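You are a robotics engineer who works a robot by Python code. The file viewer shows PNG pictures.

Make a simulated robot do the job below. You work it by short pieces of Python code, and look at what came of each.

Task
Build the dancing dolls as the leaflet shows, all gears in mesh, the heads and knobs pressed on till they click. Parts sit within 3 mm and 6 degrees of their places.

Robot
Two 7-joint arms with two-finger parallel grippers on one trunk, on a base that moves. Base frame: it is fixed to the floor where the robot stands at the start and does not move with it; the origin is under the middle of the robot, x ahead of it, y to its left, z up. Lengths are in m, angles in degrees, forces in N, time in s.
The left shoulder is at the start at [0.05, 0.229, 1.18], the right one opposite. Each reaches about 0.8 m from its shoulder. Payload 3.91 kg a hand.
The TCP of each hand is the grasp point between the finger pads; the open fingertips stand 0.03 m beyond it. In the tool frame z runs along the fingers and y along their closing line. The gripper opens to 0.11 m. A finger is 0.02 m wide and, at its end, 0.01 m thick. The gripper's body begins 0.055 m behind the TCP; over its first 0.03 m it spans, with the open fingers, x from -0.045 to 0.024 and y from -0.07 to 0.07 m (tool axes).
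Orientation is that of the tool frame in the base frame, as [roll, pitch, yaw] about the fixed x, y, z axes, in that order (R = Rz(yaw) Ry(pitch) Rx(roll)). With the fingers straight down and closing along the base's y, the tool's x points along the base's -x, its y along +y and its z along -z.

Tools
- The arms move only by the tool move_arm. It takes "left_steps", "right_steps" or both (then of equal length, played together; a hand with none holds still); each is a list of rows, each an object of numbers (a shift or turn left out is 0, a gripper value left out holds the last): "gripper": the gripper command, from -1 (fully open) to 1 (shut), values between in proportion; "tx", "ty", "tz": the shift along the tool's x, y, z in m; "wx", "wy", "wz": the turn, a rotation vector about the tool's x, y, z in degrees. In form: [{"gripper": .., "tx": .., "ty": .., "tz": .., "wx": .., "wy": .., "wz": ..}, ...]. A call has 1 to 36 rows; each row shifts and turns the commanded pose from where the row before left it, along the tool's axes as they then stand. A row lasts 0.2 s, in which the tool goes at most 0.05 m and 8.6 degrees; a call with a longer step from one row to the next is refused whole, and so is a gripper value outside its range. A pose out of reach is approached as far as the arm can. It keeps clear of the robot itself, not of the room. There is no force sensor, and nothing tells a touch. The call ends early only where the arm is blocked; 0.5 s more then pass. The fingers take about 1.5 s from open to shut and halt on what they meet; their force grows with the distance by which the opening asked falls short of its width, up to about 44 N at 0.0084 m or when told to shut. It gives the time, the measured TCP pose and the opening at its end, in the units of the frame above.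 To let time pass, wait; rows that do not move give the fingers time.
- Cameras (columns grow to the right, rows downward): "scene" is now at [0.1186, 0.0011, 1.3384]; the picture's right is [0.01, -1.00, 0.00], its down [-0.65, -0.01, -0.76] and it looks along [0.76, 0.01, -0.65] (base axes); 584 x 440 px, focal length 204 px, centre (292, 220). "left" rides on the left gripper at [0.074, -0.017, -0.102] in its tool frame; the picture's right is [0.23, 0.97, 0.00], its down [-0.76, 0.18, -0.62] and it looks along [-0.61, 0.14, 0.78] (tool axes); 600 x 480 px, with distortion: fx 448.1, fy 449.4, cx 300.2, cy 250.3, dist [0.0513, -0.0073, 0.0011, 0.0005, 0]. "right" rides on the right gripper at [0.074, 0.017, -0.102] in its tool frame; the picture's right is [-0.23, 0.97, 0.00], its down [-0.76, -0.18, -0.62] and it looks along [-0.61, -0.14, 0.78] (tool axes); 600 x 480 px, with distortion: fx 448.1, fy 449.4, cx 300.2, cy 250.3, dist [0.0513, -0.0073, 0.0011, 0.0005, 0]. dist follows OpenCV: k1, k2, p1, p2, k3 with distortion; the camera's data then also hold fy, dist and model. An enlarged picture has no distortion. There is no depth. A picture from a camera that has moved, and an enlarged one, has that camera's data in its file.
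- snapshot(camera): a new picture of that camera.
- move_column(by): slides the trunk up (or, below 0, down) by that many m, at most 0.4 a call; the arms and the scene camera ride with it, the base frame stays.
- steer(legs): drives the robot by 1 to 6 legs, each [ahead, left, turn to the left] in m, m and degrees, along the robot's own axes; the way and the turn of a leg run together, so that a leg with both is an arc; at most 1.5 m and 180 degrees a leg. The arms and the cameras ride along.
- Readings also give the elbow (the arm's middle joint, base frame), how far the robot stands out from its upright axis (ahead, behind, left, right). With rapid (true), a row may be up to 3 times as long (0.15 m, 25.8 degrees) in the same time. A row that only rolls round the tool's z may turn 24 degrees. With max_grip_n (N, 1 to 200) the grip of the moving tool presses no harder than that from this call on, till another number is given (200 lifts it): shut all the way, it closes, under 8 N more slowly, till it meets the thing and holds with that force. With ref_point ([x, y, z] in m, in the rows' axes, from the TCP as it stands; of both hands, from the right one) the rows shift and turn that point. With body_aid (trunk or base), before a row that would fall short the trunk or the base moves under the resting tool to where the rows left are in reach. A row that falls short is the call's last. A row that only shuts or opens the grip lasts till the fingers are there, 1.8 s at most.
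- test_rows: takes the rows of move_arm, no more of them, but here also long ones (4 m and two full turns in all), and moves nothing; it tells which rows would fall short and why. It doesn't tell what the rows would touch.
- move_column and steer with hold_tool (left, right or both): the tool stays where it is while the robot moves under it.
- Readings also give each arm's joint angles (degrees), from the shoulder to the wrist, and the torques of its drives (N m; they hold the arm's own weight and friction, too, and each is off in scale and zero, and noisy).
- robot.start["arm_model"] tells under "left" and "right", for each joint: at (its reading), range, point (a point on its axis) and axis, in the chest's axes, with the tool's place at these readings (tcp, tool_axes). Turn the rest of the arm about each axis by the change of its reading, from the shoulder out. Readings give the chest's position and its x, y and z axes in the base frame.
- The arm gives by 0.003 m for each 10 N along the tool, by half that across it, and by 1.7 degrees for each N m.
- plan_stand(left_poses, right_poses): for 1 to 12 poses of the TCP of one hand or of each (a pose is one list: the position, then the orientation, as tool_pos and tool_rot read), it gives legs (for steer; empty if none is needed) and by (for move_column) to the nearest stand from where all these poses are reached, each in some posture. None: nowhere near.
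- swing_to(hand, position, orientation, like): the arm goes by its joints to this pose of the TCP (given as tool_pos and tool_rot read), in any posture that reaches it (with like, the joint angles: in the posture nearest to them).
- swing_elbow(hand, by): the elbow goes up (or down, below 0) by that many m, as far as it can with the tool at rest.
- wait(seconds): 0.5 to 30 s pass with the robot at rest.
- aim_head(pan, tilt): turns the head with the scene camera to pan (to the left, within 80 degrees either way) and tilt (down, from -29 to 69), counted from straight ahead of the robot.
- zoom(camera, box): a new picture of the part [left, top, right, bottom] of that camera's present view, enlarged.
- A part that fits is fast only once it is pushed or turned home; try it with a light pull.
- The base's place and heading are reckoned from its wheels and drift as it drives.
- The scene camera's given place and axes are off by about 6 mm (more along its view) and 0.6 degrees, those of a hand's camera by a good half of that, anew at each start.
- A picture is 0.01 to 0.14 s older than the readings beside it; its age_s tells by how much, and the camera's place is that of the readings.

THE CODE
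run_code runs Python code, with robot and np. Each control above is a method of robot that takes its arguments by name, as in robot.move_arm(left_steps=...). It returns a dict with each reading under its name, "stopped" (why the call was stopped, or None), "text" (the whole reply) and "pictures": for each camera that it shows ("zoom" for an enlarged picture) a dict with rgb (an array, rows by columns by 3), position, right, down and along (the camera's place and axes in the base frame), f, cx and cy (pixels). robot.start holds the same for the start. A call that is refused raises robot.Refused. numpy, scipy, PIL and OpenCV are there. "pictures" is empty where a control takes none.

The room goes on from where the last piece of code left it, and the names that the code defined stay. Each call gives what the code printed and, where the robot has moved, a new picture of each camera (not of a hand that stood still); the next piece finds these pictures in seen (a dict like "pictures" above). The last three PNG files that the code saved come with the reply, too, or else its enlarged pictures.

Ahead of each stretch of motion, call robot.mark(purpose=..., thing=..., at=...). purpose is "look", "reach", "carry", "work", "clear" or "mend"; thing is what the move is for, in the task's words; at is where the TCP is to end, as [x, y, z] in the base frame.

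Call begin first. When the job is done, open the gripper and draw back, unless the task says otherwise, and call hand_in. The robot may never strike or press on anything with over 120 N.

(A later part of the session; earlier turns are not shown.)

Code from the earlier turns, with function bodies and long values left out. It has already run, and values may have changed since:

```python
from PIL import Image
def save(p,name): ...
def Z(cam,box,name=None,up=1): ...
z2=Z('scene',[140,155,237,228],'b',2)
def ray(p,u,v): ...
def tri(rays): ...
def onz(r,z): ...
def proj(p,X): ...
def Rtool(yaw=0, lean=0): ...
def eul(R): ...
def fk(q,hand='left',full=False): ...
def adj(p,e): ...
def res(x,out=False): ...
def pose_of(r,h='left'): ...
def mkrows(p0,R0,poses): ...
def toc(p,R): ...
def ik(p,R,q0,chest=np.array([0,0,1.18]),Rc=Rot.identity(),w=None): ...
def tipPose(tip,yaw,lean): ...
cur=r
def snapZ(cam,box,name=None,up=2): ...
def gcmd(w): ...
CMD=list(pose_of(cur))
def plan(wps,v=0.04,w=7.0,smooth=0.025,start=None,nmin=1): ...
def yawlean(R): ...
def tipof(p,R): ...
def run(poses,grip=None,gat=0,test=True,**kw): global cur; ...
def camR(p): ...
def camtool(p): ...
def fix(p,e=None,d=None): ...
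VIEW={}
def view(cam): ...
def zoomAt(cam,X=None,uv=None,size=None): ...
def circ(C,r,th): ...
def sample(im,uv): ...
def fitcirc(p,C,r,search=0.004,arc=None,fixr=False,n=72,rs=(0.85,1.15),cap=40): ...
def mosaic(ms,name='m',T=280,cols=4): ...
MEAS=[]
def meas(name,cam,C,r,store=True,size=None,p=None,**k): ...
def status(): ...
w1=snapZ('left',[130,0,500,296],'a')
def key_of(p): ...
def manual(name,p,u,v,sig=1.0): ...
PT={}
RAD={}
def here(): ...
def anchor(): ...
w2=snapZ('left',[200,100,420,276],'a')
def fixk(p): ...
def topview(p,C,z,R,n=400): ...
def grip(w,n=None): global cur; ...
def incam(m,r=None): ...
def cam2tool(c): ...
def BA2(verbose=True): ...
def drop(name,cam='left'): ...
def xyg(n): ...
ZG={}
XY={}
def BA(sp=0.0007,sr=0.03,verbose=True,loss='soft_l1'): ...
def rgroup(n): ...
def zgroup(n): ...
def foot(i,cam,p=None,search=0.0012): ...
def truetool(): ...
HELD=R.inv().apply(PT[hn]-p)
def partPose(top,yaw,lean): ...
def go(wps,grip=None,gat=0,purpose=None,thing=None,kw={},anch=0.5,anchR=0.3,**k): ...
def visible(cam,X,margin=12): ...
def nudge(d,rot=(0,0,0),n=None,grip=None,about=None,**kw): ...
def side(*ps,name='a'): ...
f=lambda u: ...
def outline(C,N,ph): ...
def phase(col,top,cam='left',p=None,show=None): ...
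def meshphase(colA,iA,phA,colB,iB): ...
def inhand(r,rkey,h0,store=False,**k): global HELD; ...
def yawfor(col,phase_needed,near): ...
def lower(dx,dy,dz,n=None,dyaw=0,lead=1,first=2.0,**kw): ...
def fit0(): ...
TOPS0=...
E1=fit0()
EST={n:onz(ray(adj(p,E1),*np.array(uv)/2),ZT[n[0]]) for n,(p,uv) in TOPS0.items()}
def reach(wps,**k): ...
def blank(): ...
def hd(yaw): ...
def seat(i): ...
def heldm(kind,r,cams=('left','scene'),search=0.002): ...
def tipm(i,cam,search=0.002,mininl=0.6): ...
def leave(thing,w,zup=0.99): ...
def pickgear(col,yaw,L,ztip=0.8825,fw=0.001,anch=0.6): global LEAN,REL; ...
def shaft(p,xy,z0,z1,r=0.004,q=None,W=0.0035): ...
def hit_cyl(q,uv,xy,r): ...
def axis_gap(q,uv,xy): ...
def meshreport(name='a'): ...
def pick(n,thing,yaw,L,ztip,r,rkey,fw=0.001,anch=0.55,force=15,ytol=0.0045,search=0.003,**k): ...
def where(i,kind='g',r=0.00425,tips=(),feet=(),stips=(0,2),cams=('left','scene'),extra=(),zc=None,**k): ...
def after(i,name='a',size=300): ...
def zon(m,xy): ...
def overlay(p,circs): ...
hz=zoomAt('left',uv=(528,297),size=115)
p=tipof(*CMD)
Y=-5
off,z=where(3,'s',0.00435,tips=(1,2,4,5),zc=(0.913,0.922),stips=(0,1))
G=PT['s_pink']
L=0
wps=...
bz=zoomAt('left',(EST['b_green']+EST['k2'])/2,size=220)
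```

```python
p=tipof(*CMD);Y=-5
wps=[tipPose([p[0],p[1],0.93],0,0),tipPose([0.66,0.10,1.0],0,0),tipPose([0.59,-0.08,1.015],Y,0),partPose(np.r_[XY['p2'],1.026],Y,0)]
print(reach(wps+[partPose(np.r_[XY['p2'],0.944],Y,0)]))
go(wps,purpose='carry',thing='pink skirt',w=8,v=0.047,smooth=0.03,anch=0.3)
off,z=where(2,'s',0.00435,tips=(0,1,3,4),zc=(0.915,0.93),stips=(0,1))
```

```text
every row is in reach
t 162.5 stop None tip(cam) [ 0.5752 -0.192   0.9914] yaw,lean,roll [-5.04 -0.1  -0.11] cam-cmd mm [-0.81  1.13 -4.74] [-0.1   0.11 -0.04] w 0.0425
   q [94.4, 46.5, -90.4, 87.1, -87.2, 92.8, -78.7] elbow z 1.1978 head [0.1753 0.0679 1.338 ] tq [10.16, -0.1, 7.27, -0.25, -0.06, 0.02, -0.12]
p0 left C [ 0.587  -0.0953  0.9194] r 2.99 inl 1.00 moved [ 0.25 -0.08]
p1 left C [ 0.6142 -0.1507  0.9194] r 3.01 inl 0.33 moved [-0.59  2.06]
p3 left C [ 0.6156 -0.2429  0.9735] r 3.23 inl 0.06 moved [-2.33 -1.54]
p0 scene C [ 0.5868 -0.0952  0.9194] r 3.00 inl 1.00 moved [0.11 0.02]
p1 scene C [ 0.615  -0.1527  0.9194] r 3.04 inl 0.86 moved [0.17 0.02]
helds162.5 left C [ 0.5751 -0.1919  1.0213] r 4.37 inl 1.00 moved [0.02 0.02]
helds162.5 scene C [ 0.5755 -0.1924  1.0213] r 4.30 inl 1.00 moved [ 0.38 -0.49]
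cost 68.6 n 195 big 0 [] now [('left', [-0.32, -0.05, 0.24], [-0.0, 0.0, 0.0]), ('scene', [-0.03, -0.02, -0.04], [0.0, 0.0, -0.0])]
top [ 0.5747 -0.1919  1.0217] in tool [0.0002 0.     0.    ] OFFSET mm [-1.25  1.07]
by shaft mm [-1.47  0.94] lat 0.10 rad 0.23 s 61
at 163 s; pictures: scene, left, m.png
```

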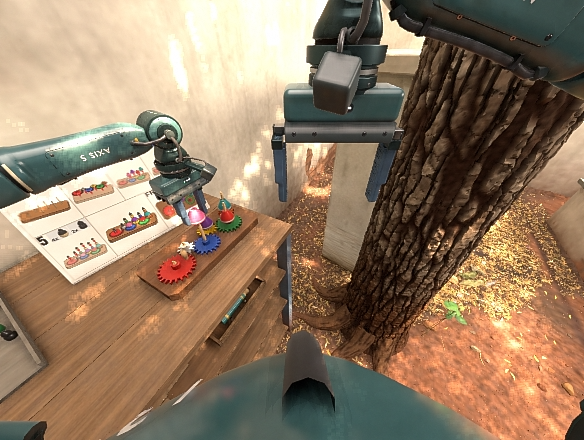

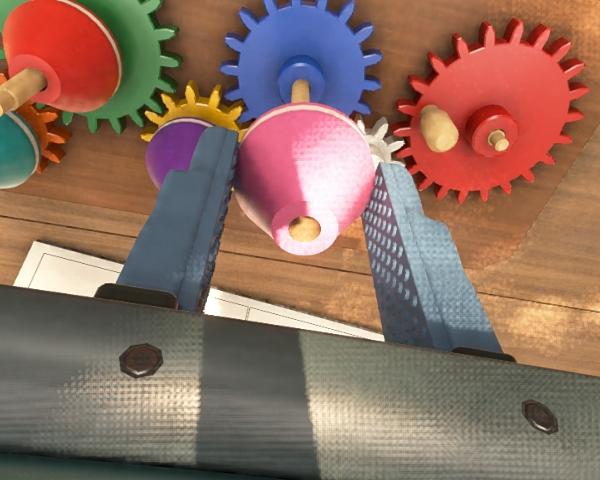

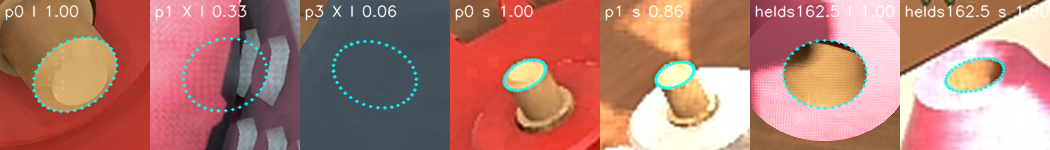

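```python
lower(0.3,-1.2,(1.0095-z)*1e3)
off,z=where(2,'s',0.00435,tips=(0,4),zc=(0.913,0.922),stips=(0,1))
assert np.linalg.norm(off)<1.6
lower(*(-0.7*off),(0.9442-z)*1e3)
top=after(2)
```

```text
t 163.4 stop None tip(cam) [ 0.5754 -0.1925  0.9824] yaw,lean,roll [-5.04 -0.   -0.19] cam-cmd mm [-0.95  1.87 -1.56] [-0.19  0.02 -0.04] w 0.0425
   q [93.4, 46.4, -90.7, 86.9, -87.8, 91.8, -78.9] elbow z 1.1942 head [0.1754 0.0679 1.338 ] tq [10.38, -0.11, 7.31, -0.27, 0.03, 0.04, -0.16]
p0 left C [ 0.5865 -0.0947  0.9194] r 2.99 inl 0.99 moved [-0.21  0.53]
p0 scene C [ 0.5868 -0.0953  0.9194] r 2.99 inl 0.99 moved [ 0.03 -0.11]
p1 scene C [ 0.6149 -0.1528  0.9194] r 3.04 inl 0.86 moved [ 0.05 -0.03]
helds163.4 left C [ 0.5753 -0.1923  1.0123] r 4.38 inl 1.00 moved [0.02 0.02]
helds163.4 scene C [ 0.576  -0.1935  1.0123] r 4.30 inl 1.00 moved [ 0.75 -1.19]
cost 69.4 n 200 big 0 [] now [('left', [0.12, -0.59, 0.19], [-0.0, 0.0, -0.0]), ('scene', [-0.01, 0.03, -0.03], [0.0, 0.0, -0.0])]
top [ 0.5752 -0.193   1.0127] in tool [ 0.0003  0.     -0.0001] OFFSET mm [-0.7   0.02]
by shaft mm [-1.05 -0.13] lat 0.10 rad 0.36 s 67
t 166.2 stop None tip(cam) [ 0.5775 -0.194   0.9147] yaw,lean,roll [-5.03 -0.05 -0.03] cam-cmd mm [ 0.7   0.3  -0.74] [-0.02  0.06 -0.03] w 0.0423
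   q [86.2, 46.0, -93.2, 85.8, -92.1, 83.9, -79.4] elbow z 1.1684 head [0.1752 0.0683 1.3424] tq [10.89, 0.15, 7.4, -0.35, -0.32, -0.19, -0.14]
top now [ 0.5774 -0.1939  0.9446]
at 166 s; pictures: scene, left, m.png, a.png
```

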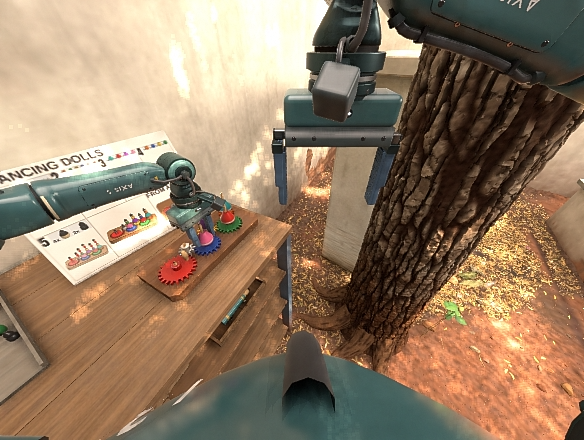

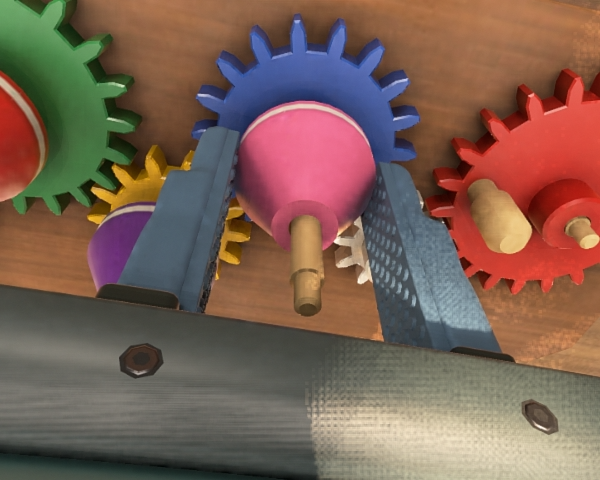

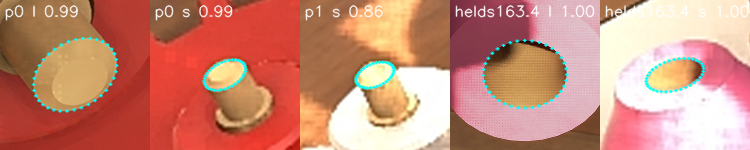

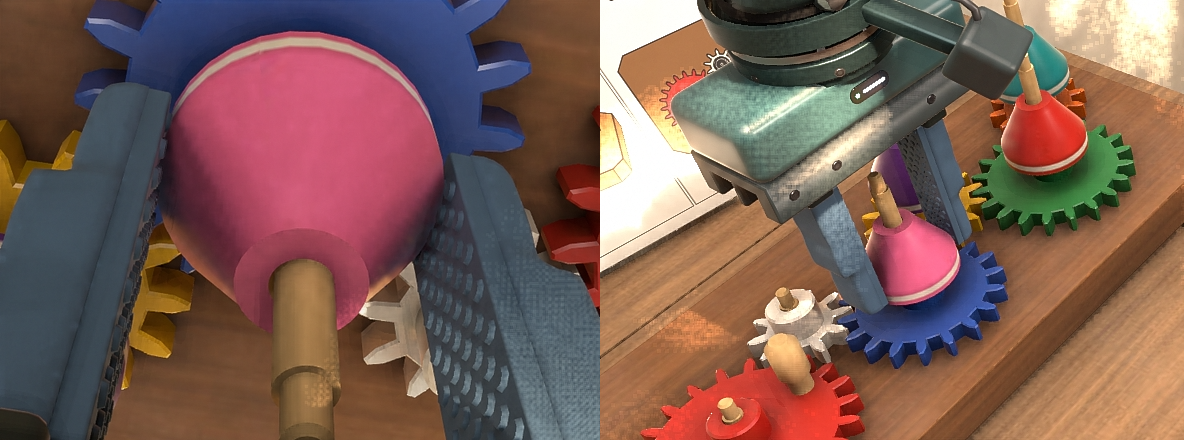

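```python
q=fixk(bz)
for n,uv in(('b_green',(390,680)),('k2',(176,227))): print(n,tri([ray(adj(TOPS0[n][0],E1),*np.array(TOPS0[n][1])/2),ray(q,*np.array(uv)/2)]))
m=fitcirc(bz,onz(ray(q,195,340),0.8865),0.0044,search=0.001);print(m['C'],m['r'],m['inl'])
m2=fitcirc(bz,m['C'],0.008,search=0.001,arc=(-150,150));print(m2['C'],m2['r'],m2['inl'])
xy=onz(ray(q,*m2['uv']),0.8865)[:2];print(xy)
for uv in[(350,492),(310,531),(275,572),(263,620),(590,640),(570,686),(545,729),(510,763),(588,600)]: print(uv,np.round(axis_gap(q,np.array(uv)/2,xy),4))
rimR=[onz(ray(q,u/2,v/2),0.8665) for u,v in[(198,330),(216,940)]];print('right rim foot',rimR,[onz(ray(q,u/2,v/2),0.8785) for u,v in[(128,330),(155,940)]])
rimL=[onz(ray(fixk(w2),u/2,v/2),0.8665) for u,v in[(500,525),(1150,447)]]+[onz(ray(fixk(w1),u/2,v/2),0.8665) for u,v in[(5,656),(740,547)]];print('left rim foot',rimL)
vb=VIEW[('left',45.0)];print([onz(ray(fixk(vb),u,v),0.8665) for u,v in[(334,260),(590,197)]])
vb=VIEW[('left',11.4)];v2=VIEW[('left',12.9)];print('b_yellow',tri([ray(adj(z2,E1),184/2,411/2),ray(fixk(v2),152,245)]))
def gap(P,A,B):
    d=(B-A)[:2];d/=np.linalg.norm(d);return abs(d[0]*(P-A)[1]-d[1]*(P-A)[0]),np.degrees(np.arctan2(d[1],d[0]))
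for n in('b_green','b_orange','k2'):print(n,EST[n],gap(EST[n],*rimR))
for n in('b_yellow','b_blue'):print(n,EST[n],gap(EST[n],rimL[1],onz(ray(fixk(VIEW[('left',45.0)]),334,260),0.8665)))
blank()
```

```text
b_green (array([0.825 , 0.1772, 0.887 ]), [0.00040114177964597933, 0.00040114177964601825])
k2 (array([0.7869, 0.1688, 0.8929]), [8.727643747626636e-05, 8.72764374764646e-05])
[0.8251 0.176  0.8865] 0.004325632769445682 1.0
[0.8258 0.1756 0.8865] 0.0079786859600944 0.8333333333333334
[0.8259 0.1768]
(350, 492) [0.0113 0.8685]
(310, 531) [0.0115 0.8762]
(275, 572) [0.0114 0.8832]
(263, 620) [0.0097 0.8887]
(590, 640) [0.0106 0.8658]
(570, 686) [0.0113 0.8733]
(545, 729) [0.0116 0.8803]
(510, 763) [0.0108 0.8866]
(588, 600) [0.0086 0.8606]
right rim foot [array([0.8079, 0.1562, 0.8665]), array([0.8721, 0.1495, 0.8665])] [array([0.8028, 0.1569, 0.8785]), array([0.8632, 0.1505, 0.8785])]
left rim foot [array([0.7746, 0.609 , 0.8665]), array([0.7219, 0.6158, 0.8665]), array([0.8612, 0.6013, 0.8665]), array([0.7296, 0.6146, 0.8665])]
[array([1.0591, 0.5833, 0.8665]), array([0.9403, 0.596 , 0.8665])]
b_yellow (array([0.8183, 0.5851, 0.8872]), [0.0005535908923941395, 0.000553590892394073])
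b_green [0.8273 0.1775 0.886 ] (np.float64(0.02316318054342514), np.float64(-5.946525494496768))
b_orange [0.9091 0.1627 0.886 ] (np.float64(0.016932394655596254), np.float64(-5.946525494496768))
k2 [0.7853 0.1683 0.894 ] (np.float64(0.009706223794554606), np.float64(-5.946525494496768))
b_yellow [0.8201 0.5873 0.886 ] (np.float64(0.018929328923007152), np.float64(-5.500192276175684))
b_blue [0.9234 0.5851 0.886 ] (np.float64(0.01126451644577741), np.float64(-5.500192276175684))
at 166 s; pictures: m.png
```

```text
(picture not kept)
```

```python
ZG['b']=0.887
G=np.array([0.8253,0.1770,0.887]);PT['b_green']=G
wps=leave('pink skirt',0.056)+[tipPose([0.62,0.0,1.01],20,0),tipPose([0.77,0.17,0.975],62,0),tipPose([G[0],G[1],0.92],70,0)]
print(reach(wps+[tipPose([G[0],G[1],0.870],70,0)]))
go(wps,grip=0.031,gat=7,purpose='reach',thing='green bead',w=8,v=0.047,smooth=0.02)
m=meas('b_green','left',G,0.00435,search=0.004,rs=(.96,1.04));ms=[m]
mb=fitcirc(bz,onz(ray(fix(bz),195,340),0.887),0.00435,search=0.0005,rs=(.96,1.04));mb['name']='b_green';MEAS.append(mb)
if visible('left',EST['b_orange']): ms.append(meas('b_orange','left',EST['b_orange']+[0,0,.001],0.00435,search=0.004,rs=(.96,1.04)))
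BA(verbose=False);print(PT['b_green'],RAD['bore_b']);mosaic(ms,T=160)
bz2=zoomAt('left',PT['b_green']-[0,0,0.01],size=260);Image.fromarray(bz2['rgb']).resize((1200,958),Image.LANCZOS).save('b.png')
```

```text
t 166.8 stop None tip(cam) [ 0.5775 -0.1941  0.9146] yaw,lean,roll [-5.04 -0.04 -0.03] cam-cmd mm [ 0.71  0.18 -0.84] [-0.03  0.05 -0.04] w 0.0561
   q [86.2, 46.0, -93.2, 85.9, -92.2, 83.9, -79.3] elbow z 1.1684 head [0.1753 0.0679 1.3424] tq [10.46, 0.18, 7.2, 0.16, 0.05, 0.1, -0.14]
every row is in reach
t 170.5 stop None tip(cam) [0.8259 0.1742 0.9202] yaw,lean,roll [69.92 -0.09  0.1 ] cam-cmd mm [ 0.71 -2.75  0.21] [-0.05  0.13 -0.08] w 0.0311
   q [93.1, 102.2, -99.4, 85.9, -90.2, 83.8, -60.5] elbow z 1.1739 head [0.1754 0.0679 1.3379] tq [3.02, -0.42, 7.24, 0.04, -0.02, 0.02, -0.17]
b_green left C [0.8264 0.1751 0.887 ] r 4.35 inl 1.00 moved [ 1.11 -1.95]
b_orange left C [0.9078 0.1602 0.887 ] r 4.35 inl 1.00 moved [-1.37 -2.48]
cost 69.7 n 203 big 0 [] now [('left', [0.11, 0.1, -0.11], [0.0, -0.0, -0.0])]
[0.8267 0.1763 0.8843] 0.004419236457161754
at 171 s; pictures: scene, left, m.png, b.png
```

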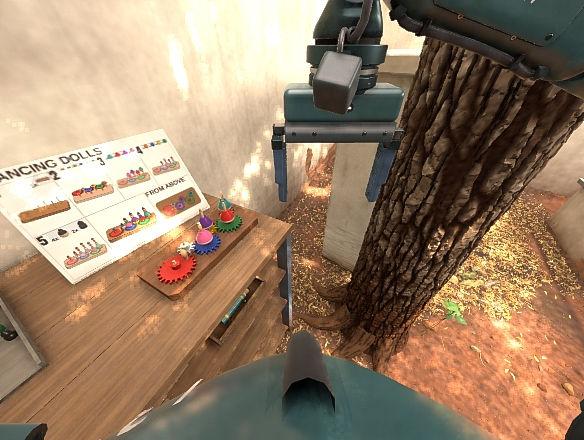

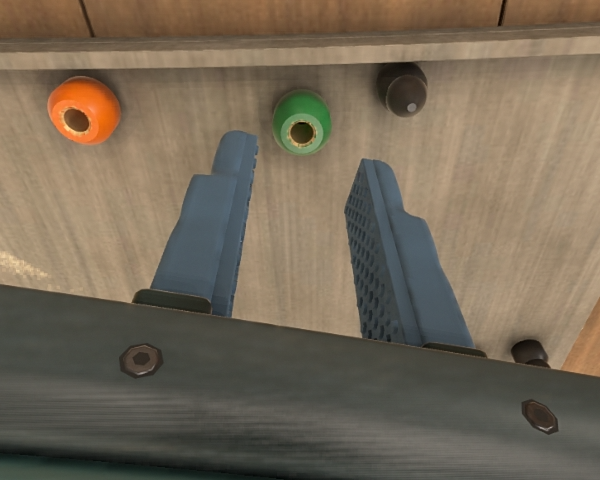

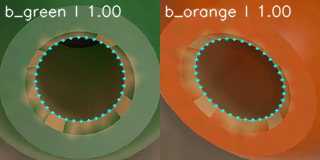

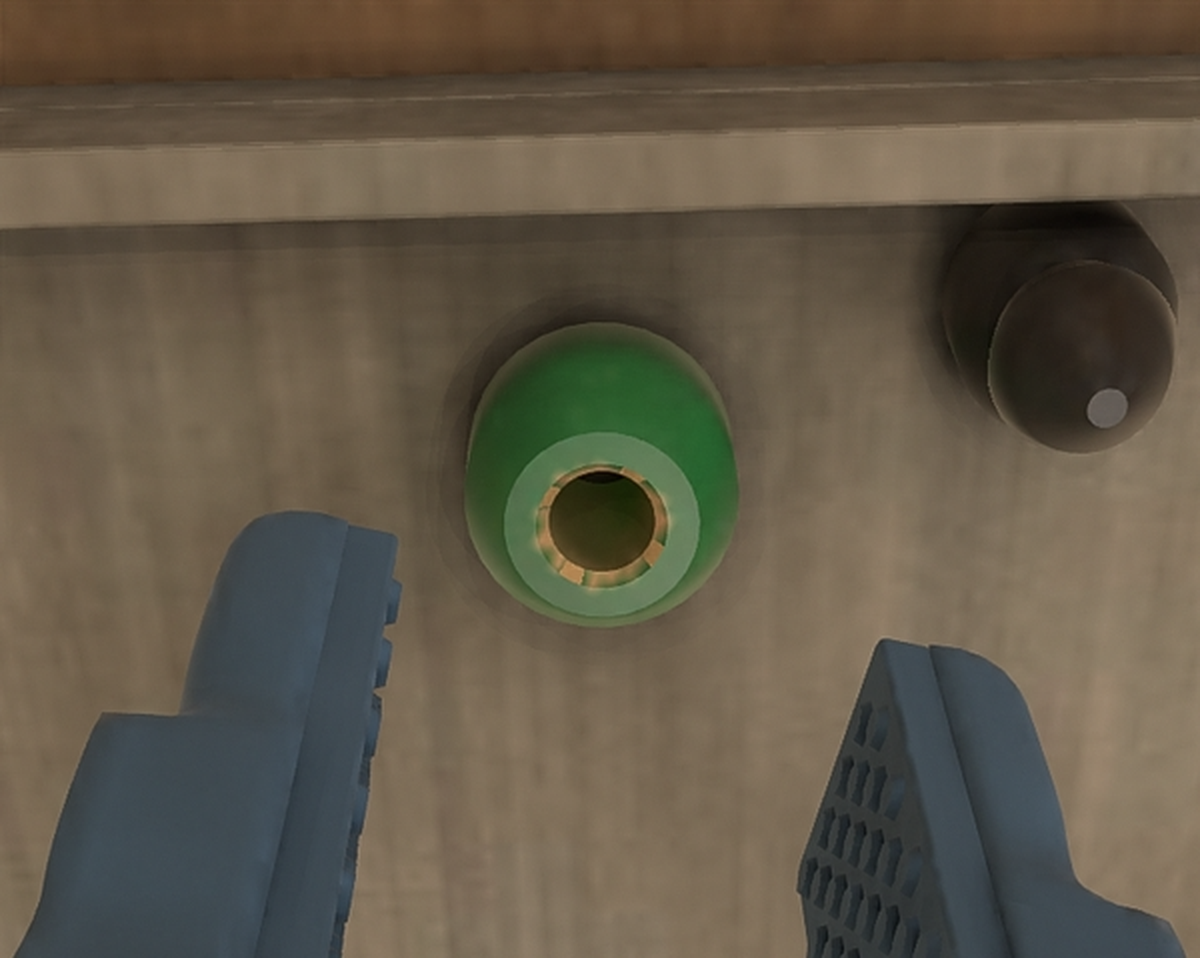

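```python
ZG['k']=0.893
mk=meas('k2','left',np.array([0.7869,0.1688,0.893]),0.0015,search=0.003,cap=20,n=48)
mk2=fitcirc(bz,onz(ray(fix(bz),88,113.5),0.893),0.0015,search=0.0005,cap=20,n=48);mk2['name']='k2';MEAS.append(mk2);print(mk2['r'],mk2['inl'])
BA(verbose=False);print(PT['k2'],PT['b_green'],RAD)
pick('b_green','green bead',70,0,0.8705,0.0044,'bore_b',fw=0,force=14,ytol=0.0036)
Image.fromarray(zoomAt('left',PT['b_green']-[0,0,0.01],size=160)['rgb']).resize((900,720),Image.LANCZOS).save('b.png')
```

```text
k2 left C [0.7869 0.1682 0.893 ] r 1.51 inl 1.00 moved [ 0.04 -0.56]
0.0016624645843829097 0.5833333333333334
cost 71.8 n 205 big 0 [] now [('left', [0.17, 0.16, -0.34], [-0.0, 0.0, -0.0])]
[0.7871 0.1684 0.8926] [0.8267 0.1762 0.8844] {'bore_g': 0.004277108644866734, 'bore_s': 0.004370035830979411, 'tip': 0.0029935553069822514, 'bun': 0.002992701272106088, 'bore_b': 0.0044132308950664305, 'knob': 0.001519995258263392}
t 171.7 stop None tip(cam) [0.827  0.1766 0.8709] yaw,lean,roll [69.85 -0.01  0.15] cam-cmd mm [0.37 0.36 0.43] [ 0.04  0.15 -0.15] w 0.0311
   q [89.0, 100.2, -105.3, 83.8, -88.0, 73.9, -61.1] elbow z 1.1733 head [0.1753 0.0679 1.3379] tq [3.12, -0.31, 6.74, -0.84, 0.11, 0.04, -0.17]
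b_green left C [0.8269 0.1771 0.8844] r 4.42 inl 1.00 moved [0.22 0.84]
cost 72.3 n 206 big 0 [] now [('left', [-0.28, -0.44, -0.16], [-0.0, 0.0, 0.0])]
before [-0.0002  0.0002  0.0162] tip [0.8267 0.1762 0.8708]
t 172.8 stop None tip(cam) [0.8271 0.1766 0.8708] yaw,lean,roll [69.85 -0.01  0.15] cam-cmd mm [0.48 0.36 0.33] [ 0.04  0.15 -0.15] w 0.0206
   q [89.0, 100.2, -105.3, 83.7, -88.0, 73.9, -61.1] elbow z 1.1733 head [0.1753 0.0679 1.3379] tq [3.39, -0.05, 6.89, -0.6, 0.05, 0.09, -0.15]
held left C [0.8271 0.1769 0.8846] r 4.42 inl 1.00 moved [0.09 0.05]
in hand by size [-0.      0.0001  0.0159] by height [-0.0002  0.0001  0.0162]
at 173 s; pictures: scene, left, m.png, b.png
```

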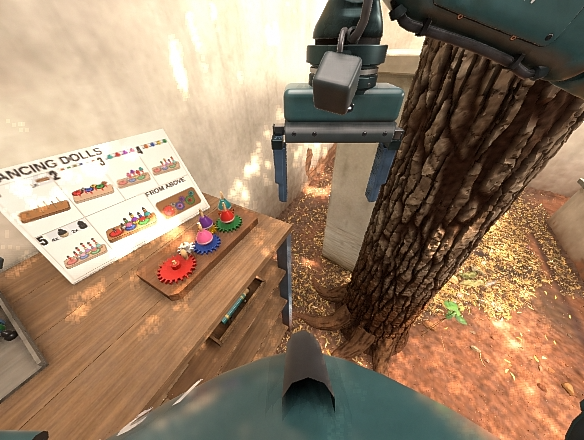

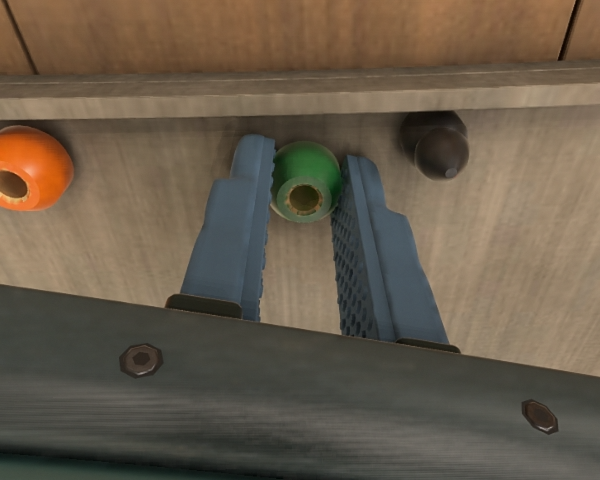

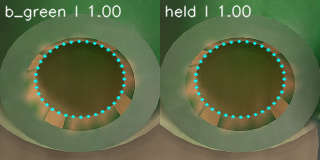

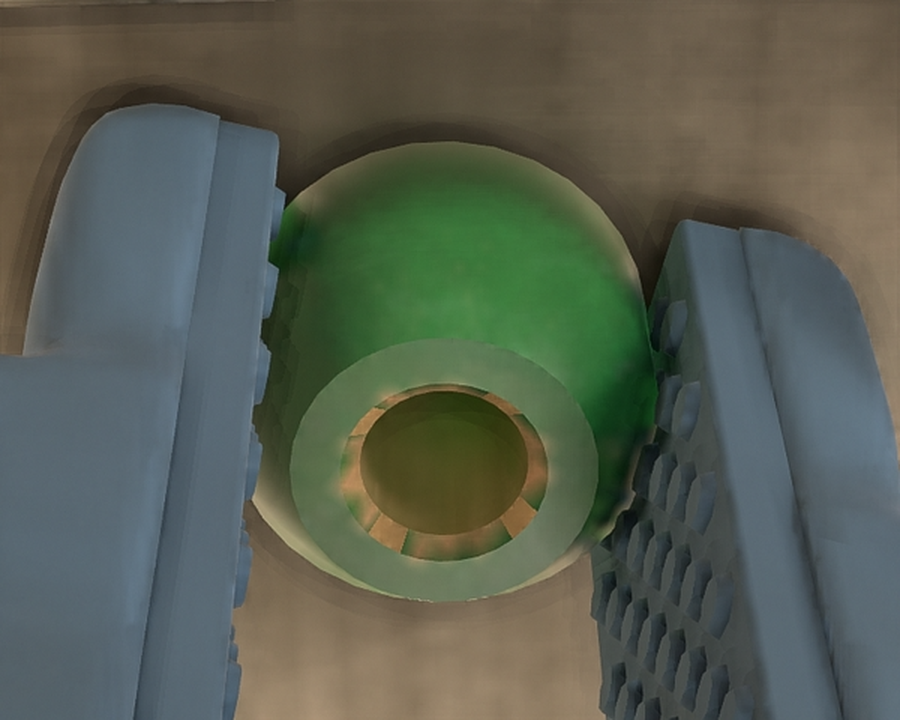

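```python
p=tipof(*CMD);Y=-5
wps=[tipPose([p[0],p[1],0.925],70,0),tipPose([0.69,0.10,0.995],35,0),tipPose([0.59,-0.08,1.01],2,0),partPose(np.r_[XY['p2'],1.008],Y,0)]
print(reach(wps+[partPose(np.r_[XY['p2'],0.962],Y,0)]))
go(wps,purpose='carry',thing='green bead',w=8,v=0.047,smooth=0.03,anch=0.3)
off,z=where(2,'b',0.0044,tips=(0,1,3,4),zc=(0.946,0.956),stips=(0,1),cams=('left',))
```

```text
every row is in reach
t 176.3 stop None tip(cam) [ 0.5745 -0.1922  0.9915] yaw,lean,roll [-4.83  0.3   0.24] cam-cmd mm [-1.37  0.79 -2.63] [ 0.21 -0.32  0.17] w 0.0206
   q [94.1, 46.2, -90.5, 86.8, -87.6, 92.8, -78.4] elbow z 1.199 head [0.1753 0.0681 1.3408] tq [10.21, -0.19, 7.28, -0.19, 0.01, 0.02, -0.12]
p0 left C [ 0.5861 -0.0946  0.9194] r 3.00 inl 0.97 moved [-0.65  0.59]
p1 left C [ 0.6168 -0.1515  0.9194] r 3.12 inl 0.42 moved [1.95 1.16]
p3 left C [ 0.6171 -0.2407  0.9735] r 2.99 inl 0.96 moved [-0.83  0.59]
p0 scene C [ 0.5867 -0.095   0.9194] r 3.01 inl 1.00 moved [-0.07  0.12]
p1 scene C [ 0.6148 -0.1527  0.9194] r 3.05 inl 0.82 moved [0.01 0.04]
heldb176.3 left C [ 0.5746 -0.1921  1.0054] r 4.42 inl 0.92 moved [-0.02 -0.  ]
cost 74.0 n 211 big 0 [] now [('left', [0.65, -0.51, 0.1], [-0.02, 0.0, 0.02]), ('scene', [0.01, -0.03, 0.01], [-0.0, -0.0, -0.0])]
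top [ 0.575  -0.1927  1.0059] in tool [0.0001 0.0001 0.0157] OFFSET mm [-0.86  0.25]
by shaft mm [-1.18  0.23] lat -0.03 rad 0.31 s 29
at 176 s; pictures: scene, left, m.png
```

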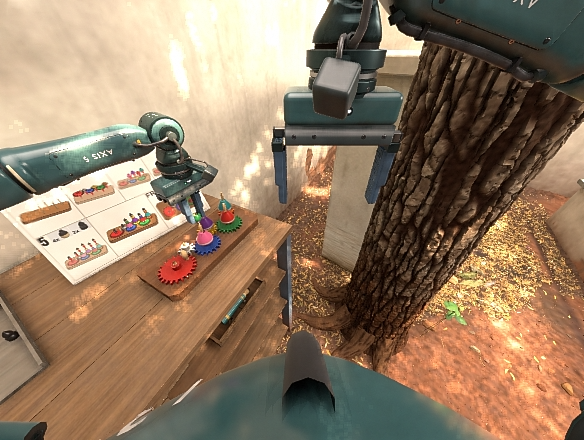

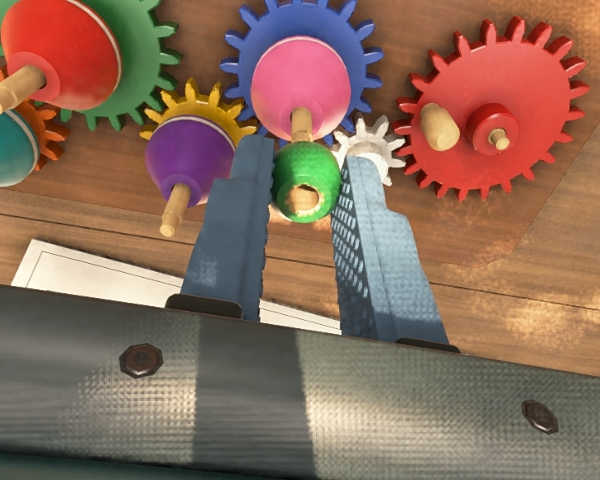

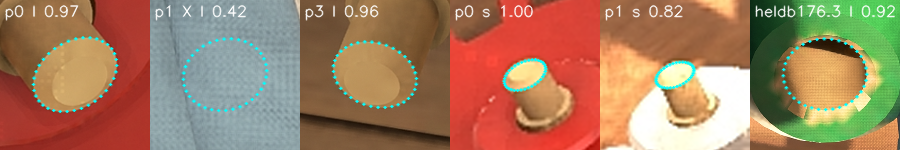

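```python
lower(0.35,-0.4,(0.9905-z)*1e3)
off,z=where(2,'b',0.0044,tips=(0,3,4),stips=(0,1),cams=('left',))
assert np.linalg.norm(off)<1.3
lower(*(-0.65*off),(0.9625-z)*1e3)
top=after(2,size=200)
```

```text
t 177.5 stop None tip(cam) [ 0.575  -0.1925  0.9774] yaw,lean,roll [-4.79  0.17  0.21] cam-cmd mm [-1.16  0.9  -1.31] [ 0.19 -0.19  0.21] w 0.0206
   q [92.6, 46.3, -91.0, 87.0, -88.5, 91.2, -78.4] elbow z 1.192 head [0.1753 0.0679 1.3408] tq [10.12, 0.0, 7.15, -0.64, -0.02, 0.04, -0.18]
p0 left C [ 0.5866 -0.0949  0.9194] r 3.00 inl 0.97 moved [-0.12  0.27]
p3 left C [ 0.6178 -0.2411  0.9735] r 3.00 inl 0.96 moved [-0.08  0.14]
p0 scene C [ 0.5867 -0.0952  0.9194] r 3.01 inl 1.00 moved [-0.02 -0.03]
p1 scene C [ 0.6148 -0.1526  0.9194] r 3.12 inl 0.68 moved [0.06 0.06]
heldb177.5 left C [ 0.5751 -0.1924  0.9913] r 4.42 inl 0.90 moved [-0.01  0.01]
cost 74.4 n 216 big 0 [] now [('left', [0.17, -0.16, -0.12], [-0.0, -0.0, 0.0]), ('scene', [-0.0, 0.0, 0.0], [0.0, 0.0, -0.0])]
top [ 0.5751 -0.1926  0.9915] in tool [0.0001 0.0001 0.0157] OFFSET mm [-0.77  0.31]
t 179.0 stop None tip(cam) [ 0.5759 -0.1926  0.9492] yaw,lean,roll [-4.75  0.42  0.13] cam-cmd mm [-0.93  1.08 -0.46] [ 0.09 -0.43  0.25] w 0.0206
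   q [89.8, 46.4, -91.9, 87.1, -90.4, 88.1, -78.3] elbow z 1.1814 head [0.1755 0.0678 1.3408] tq [9.45, -0.09, 6.52, 0.8, 0.39, 0.27, -0.11]
top now [ 0.5759 -0.1925  0.9631]
at 179 s; pictures: scene, left, m.png, a.png
```

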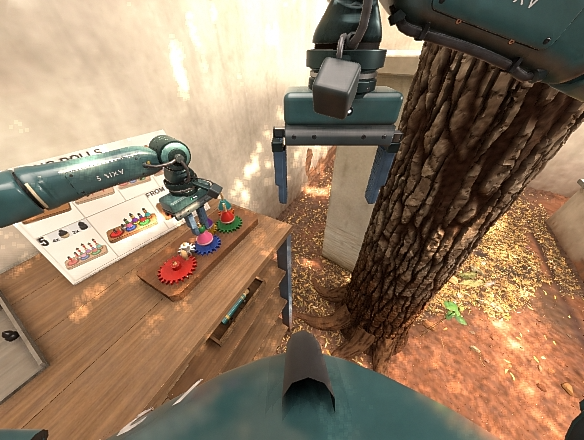

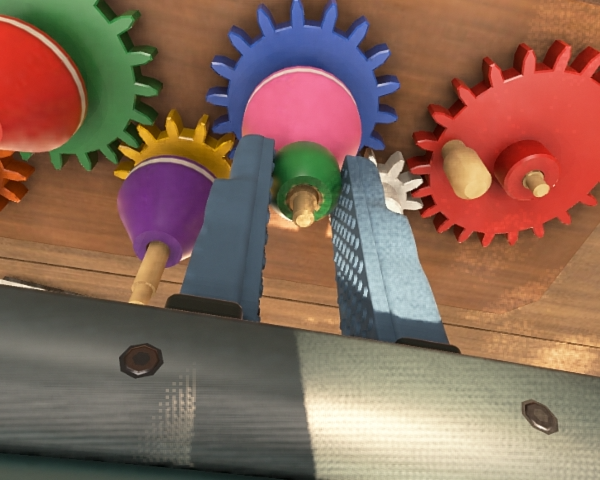

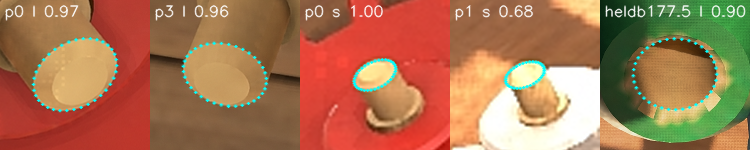

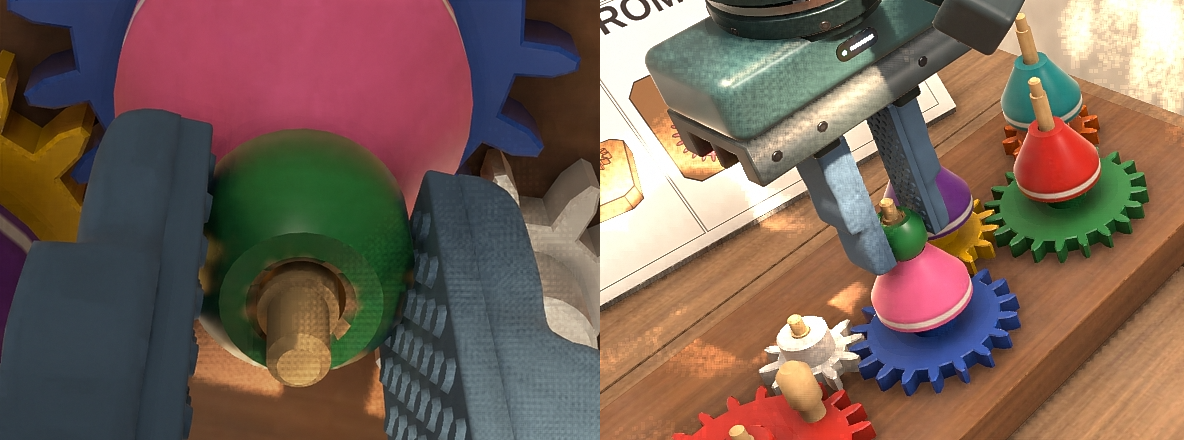

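```python
G=PT['b_orange'];L=-10;print(G)
wps=leave('green bead',0.031)+[tipPose([0.63,0.02,1.01],25,-3),tipPose([0.84,0.17,0.975],76,L),tipPose([G[0],G[1]+0.002,0.92],84.3,L)]
print(reach(wps+[tipPose([G[0],G[1],0.871],84.3,L),tipPose([G[0],G[1],0.93],84.3,L),tipPose([0.66,0,1.02],100,L),tipPose([0.621,-0.3385,1.0],108,L),tipPose([0.621,-0.3385,0.948],108,L)]))
go(wps,purpose='reach',thing='orange bead',w=8,v=0.047,smooth=0.02)
m=meas('b_orange','left',G,0.0044,search=0.004,rs=(.96,1.04));ms=[m]
if visible('left',PT['k2']): ms.append(meas('k2','left',PT['k2'],0.0015,search=0.003,cap=20,n=48))
BA(verbose=False);print(PT['b_orange']);mosaic(ms,T=160)
```

```text
[0.909  0.1613 0.8846]
t 179.5 stop None tip(cam) [ 0.5758 -0.1923  0.9488] yaw,lean,roll [-4.76  0.43  0.15] cam-cmd mm [-1.02  1.31 -0.85] [ 0.11 -0.44  0.24] w 0.0307
   q [89.7, 46.4, -91.9, 87.1, -90.4, 88.1, -78.3] elbow z 1.1814 head [0.1753 0.0679 1.3408] tq [10.38, -0.44, 7.34, -0.41, 0.06, 0.12, -0.15]
every row is in reach
t 183.3 stop None tip(cam) [0.9101 0.1627 0.9191] yaw,lean,roll [ 84.48 -10.35  -0.  ] cam-cmd mm [ 1.09 -0.46 -0.88] [-0.35  0.03  0.18] w 0.0307
   q [89.9, 90.3, -99.7, 54.7, -74.8, 77.9, -67.4] elbow z 1.1763 head [0.1752 0.0682 1.3374] tq [4.2, 0.01, 6.2, -0.76, 0.13, -0.03, -0.13]
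b_orange left C [0.9075 0.1619 0.8846] r 4.41 inl 1.00 moved [-1.52  0.63]
cost 75.8 n 217 big 0 [] now [('left', [0.77, -0.25, -0.15], [-0.0, -0.0, -0.0])]
[0.9083 0.1615 0.8852]
at 183 s; pictures: scene, left, m.png
```

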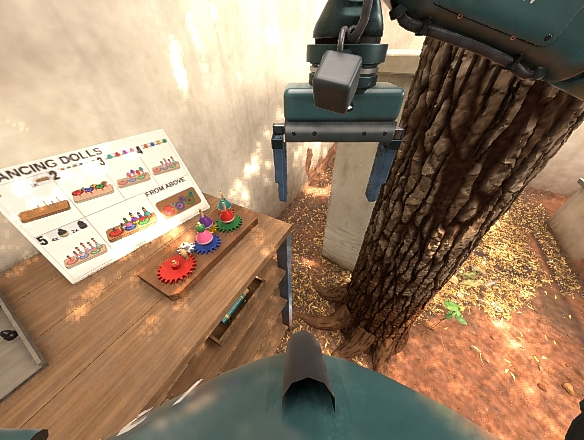

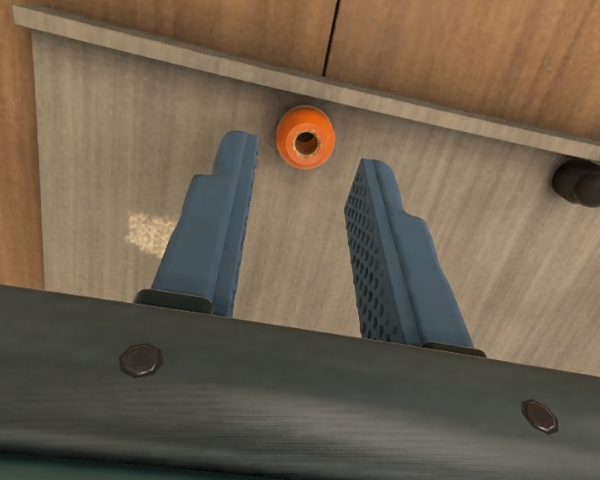

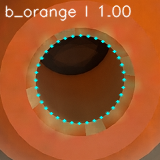

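```python
pick('b_orange','orange bead',84.3,-10,0.8715,0.0044,'bore_b',fw=0.0005,force=14,ytol=0.0036)
LEAN=yawlean(here()[1])[1];p=tipof(*CMD);Y=105
wps=[tipPose([p[0],p[1]+0.002,0.93],84.3,-10),tipPose([0.74,0.13,1.0],90,-10),tipPose([0.64,-0.05,1.02],98,-10),tipPose([0.622,-0.26,1.015],Y,-10),partPose(np.r_[XY['p5'],1.009],Y,LEAN)]
print(LEAN,reach(wps+[partPose(np.r_[XY['p5'],0.962],Y,-10)]))
go(wps,purpose='carry',thing='orange bead',w=8,v=0.047,smooth=0.03,anch=0.3)
off,z=where(5,'b',0.0044,tips=(3,4,5),zc=(0.946,0.956),stips=(0,1,2),cams=('left',))
```

```text
t 184.6 stop None tip(cam) [0.9088 0.1618 0.8705] yaw,lean,roll [ 84.56 -10.29  -0.2 ] cam-cmd mm [ 0.34 -0.08 -0.98] [-0.3  -0.17  0.26] w 0.0307
   q [83.1, 88.4, -104.1, 53.2, -67.1, 69.2, -70.1] elbow z 1.1733 head [0.1753 0.0679 1.3374] tq [4.26, 0.82, 5.44, -2.03, 0.3, 0.07, -0.18]
b_orange left C [0.9088 0.1611 0.8852] r 4.39 inl 1.00 moved [ 0.41 -0.43]
cost 76.0 n 218 big 0 [] now [('left', [-0.25, 0.3, 0.03], [0.0, 0.0, 0.0])]
before [ 0.0032 -0.      0.0159] tip [0.9086 0.1621 0.8706]
t 185.7 stop None tip(cam) [0.9081 0.1623 0.8702] yaw,lean,roll [84.11 -9.88  0.19] cam-cmd mm [-0.21  0.19 -1.27] [ 0.14  0.18 -0.19] w 0.0215
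   q [83.0, 87.9, -104.1, 52.6, -67.3, 69.8, -70.5] elbow z 1.1718 head [0.1753 0.0679 1.3374] tq [4.43, 0.83, 5.47, -1.96, 0.22, 0.05, -0.15]
held left C [0.908  0.1618 0.8847] r 4.40 inl 1.00 moved [-0.09  0.27]
in hand by size [0.0031 0.0001 0.0156] by height [0.003  0.0001 0.0158]
-9.880039025564423 every row is in reach
t 189.9 stop None tip(cam) [ 0.6194 -0.3382  0.9933] yaw,lean,roll [104.67 -10.23   0.15] cam-cmd mm [-1.46  0.04 -1.18] [-0.37  0.05 -0.33] w 0.0215
   q [92.4, 22.9, -88.9, 42.9, -91.8, 83.0, 10.5] elbow z 1.1925 head [0.1754 0.068  1.3402] tq [12.82, -0.02, 4.82, 0.14, -0.1, -0.14, -0.11]
p4 left C [ 0.5739 -0.2915  0.9735] r 2.82 inl 0.24 moved [-1.09  2.62]
p5 left C [ 0.6237 -0.339   0.9735] r 2.96 inl 0.18 moved [ 2.79 -0.46]
p0 scene C [ 0.5868 -0.0952  0.9194] r 3.00 inl 1.00 moved [ 0.04 -0.07]
p1 scene C [ 0.6148 -0.1529  0.9194] r 2.96 inl 0.82 moved [ 0.02 -0.17]
p2 scene C [ 0.5758 -0.193   0.9735] r 3.05 inl 0.92 moved [-0.   -0.09]
heldb189.9 left C [ 0.6195 -0.3387  1.0079] r 4.40 inl 1.00 moved [ 0.02 -0.09]
cost 76.2 n 222 big 0 [] now [('left', [0.0, -0.0, -0.0], [-0.0, -0.0, 0.0]), ('scene', [0.01, 0.03, -0.02], [0.0, 0.0, 0.0])]
top [ 0.6195 -0.3388  1.0079] in tool [0.0031 0.0001 0.0157] OFFSET mm [-1.45 -0.19]
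by shaft mm [-1.32  0.12] lat 0.29 rad -0.18 s 50
at 190 s; pictures: scene, left, m.png
```

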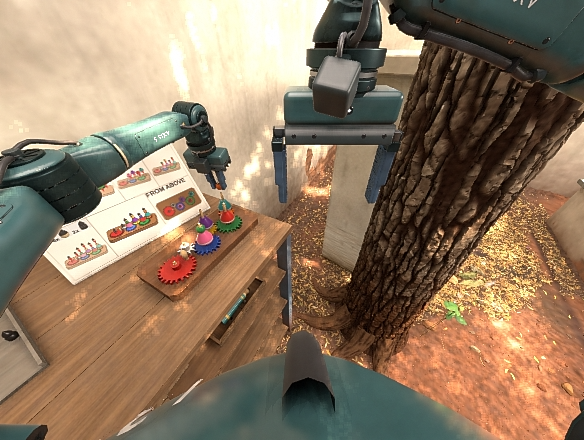

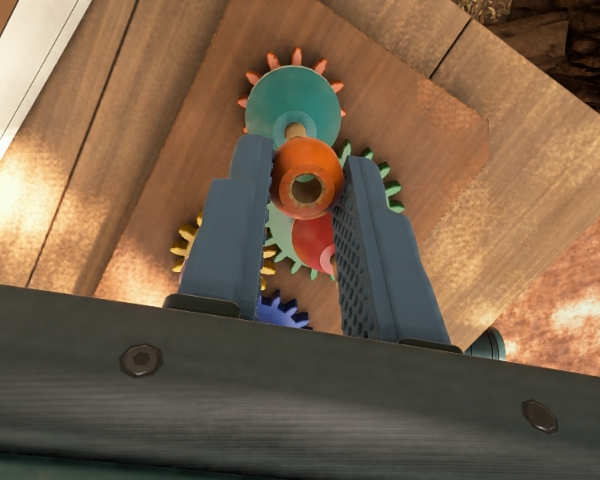

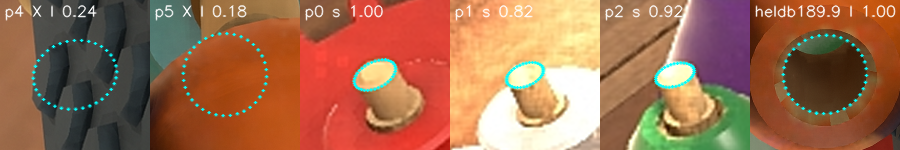

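```python
lower(0.3,-0.1,(0.992-z)*1e3)
off,z=where(5,'b',0.0044,tips=(3,4),zc=(0.9445,0.949),stips=(0,1,2))
p,R=here();side(zoomAt('left',p+R.apply(HELD)-[0,0,0.02],size=160),zoomAt('scene',p+R.apply(HELD)))
```

```text
t 191.2 stop None tip(cam) [ 0.6205 -0.3403  0.9793] yaw,lean,roll [104.6  -10.32   0.02] cam-cmd mm [-0.7  -1.93  0.74] [-0.43 -0.09 -0.4 ] w 0.0215
   q [91.1, 22.8, -89.1, 42.8, -92.1, 81.6, 10.5] elbow z 1.1874 head [0.1753 0.0679 1.3402] tq [12.83, 0.12, 4.97, 0.16, -0.02, -0.1, -0.12]
p4 left C [ 0.5745 -0.2912  0.9735] r 2.96 inl 0.32 moved [-0.49  2.89]
p0 scene C [ 0.5867 -0.0951  0.9194] r 2.99 inl 1.00 moved [-0.04 -0.01]
p1 scene C [ 0.6147 -0.1529  0.9194] r 2.97 inl 0.81 moved [-0.03 -0.16]
p2 scene C [ 0.5758 -0.193   0.9735] r 3.06 inl 0.93 moved [-0.04 -0.01]
heldb191.2 left C [ 0.6205 -0.3408  0.9938] r 4.40 inl 0.89 moved [ 0.02 -0.09]
heldb191.2 scene C [ 0.6202 -0.3395  0.9938] r 3.67 inl 0.78 moved [-0.34  1.2 ]
cost 76.4 n 226 big 0 [] now [('left', [-0.0, -0.0, -0.0], [-0.0, -0.0, -0.0]), ('scene', [0.01, 0.02, 0.0], [0.0, -0.0, 0.0])]
top [ 0.6205 -0.3408  0.9939] in tool [0.0031 0.0001 0.0158] OFFSET mm [-0.38 -2.25]
by shaft mm [-3.65 -3.17] lat -3.30 rad -0.93 s 3
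at 191 s; pictures: scene, left, m.png, a.png
```

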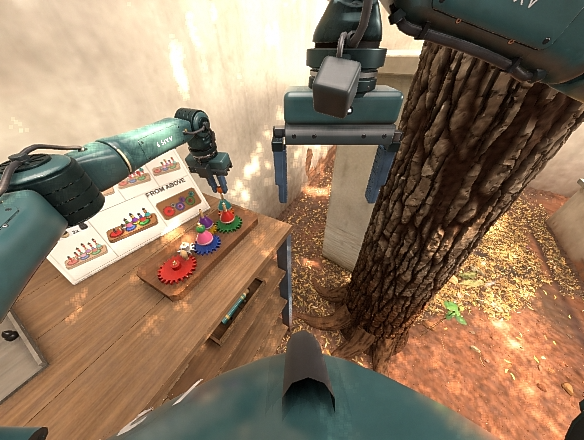

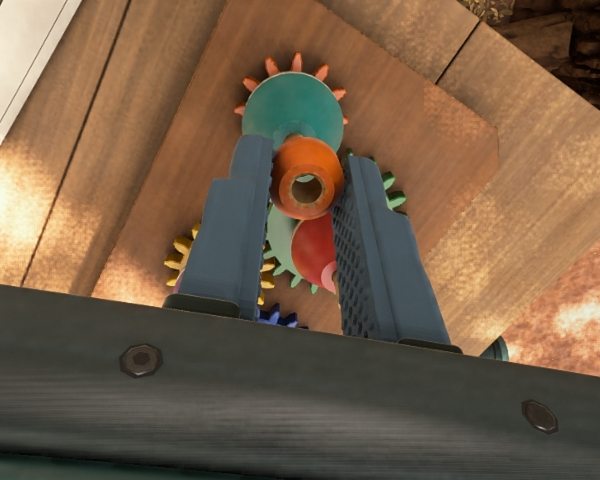

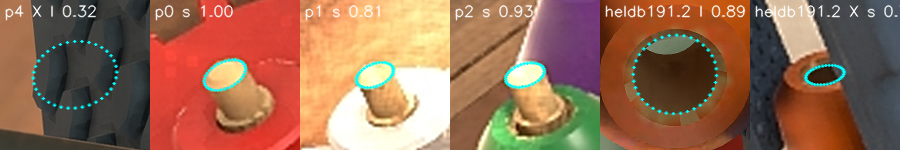

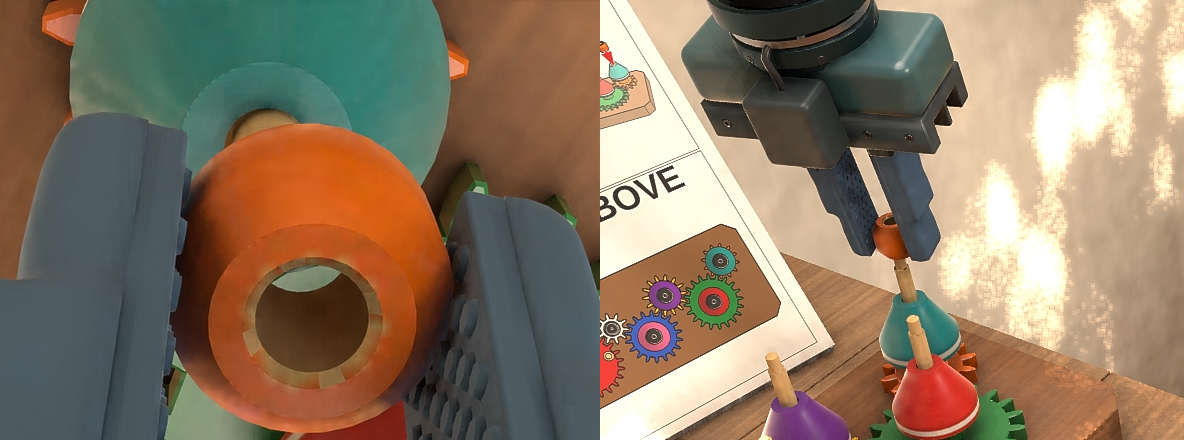

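```python
p,R=here();top=p+R.apply(HELD);pz=zoomAt('left',np.r_[XY['p5'],0.944],size=130)
ma=meas('sk','left',np.r_[XY['p5'],0.9442],0.009,p=pz,search=0.003,arc=(-75,75),store=False,fixr=True,cap=12,n=150)
mb=meas('sk','left',np.r_[XY['p5'],0.9442],0.00437,p=pz,search=0.003,arc=(-50,50),store=False,fixr=True,n=150)
mc=meas('sk','left',np.r_[XY['p5'],0.9442],0.009,p=pz,search=0.0,arc=(-75,75),store=False,cap=12,n=150)
mosaic([ma,mb]);print('offset by skirt',(top[:2]-ma['C'][:2])*1e3,(top[:2]-mb['C'][:2])*1e3)
vprev=VIEW[('left',189.9)];mp=fitcirc(vprev,np.r_[XY['p5'],0.9442],0.009,search=0.002,arc=(-75,75),fixr=True,cap=12,n=150);print('previous stop',(mp['C'][:2]-XY['p5'])*1e3,mp['inl'])
```

```text
sk left C [ 0.6222 -0.3395  0.9442] r 9.00 inl 0.89 moved [ 1.25 -0.92]
sk left C [ 0.6215 -0.3395  0.9442] r 4.37 inl 0.68 moved [ 0.56 -0.9 ]
sk left C [ 0.6209 -0.3385  0.9442] r 9.12 inl 0.21 moved [-0.03  0.08]
offset by skirt [-1.6531 -1.2313] [-0.9652 -1.254 ]
Traceback (most recent call last):
  File "code92", line 6, in <module>
    vprev=VIEW[('left',189.9)];mp=fitcirc(vprev,np.r_[XY['p5'],0.9442],0.009,search=0.002,arc=(-75,75),fixr=True,cap=12,n=150);print('previous stop',(mp['C'][:2]-XY['p5'])*1e3,mp['inl'])
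                                  ~~~~~~~^^^^^^^^^^^^^^^^^^^^^^^^^^^^^^^^^^^^^^^^^^^^^^^^^^^^^^^^^^^^^^^^^^^^^^^^^^^^^^^^^^^^^
  File "code17", line 56, in fitcirc
    return dict(C=C,r=r,uv=uvc,xy=(uvc-[p['cx'],p['cy']])/p['f'],ra=r/((C-q['position'])@q['along']),inl=float((e<0.7).sum()/len(th)),p=p,key=p['key'],pts=geo(C,r)[0])
                                                                                                                                              ~^^^^^^^
KeyError: 'key'
at 191 s; pictures: m.png
```

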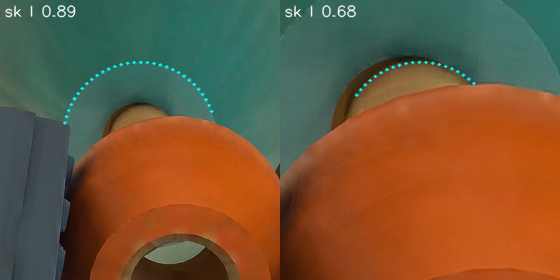

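```python
for k,v in VIEW.items(): v['key']=k
_view=view
def view(cam):
    v=_view(cam);v['key']=(cam,cur['time']);return v
lower(0.7,0.9,(0.9622-z)*1e3,lead=2,first=1.5)
top=after(5,size=200)
```

```text
t 192.8 stop None tip(cam) [ 0.6206 -0.3368  0.9478] yaw,lean,roll [105.21  -9.93   0.09] cam-cmd mm [-1.25  0.54  0.98] [-0.07  0.07  0.21] w 0.0209
   q [88.3, 23.0, -89.6, 42.9, -92.7, 79.0, 11.0] elbow z 1.1732 head [0.1753 0.068  1.3402] tq [11.4, -0.75, 4.45, -0.23, 0.1, -0.1, -0.18]
top now [ 0.6207 -0.3373  0.9624]
at 193 s; pictures: scene, left, a.png
```

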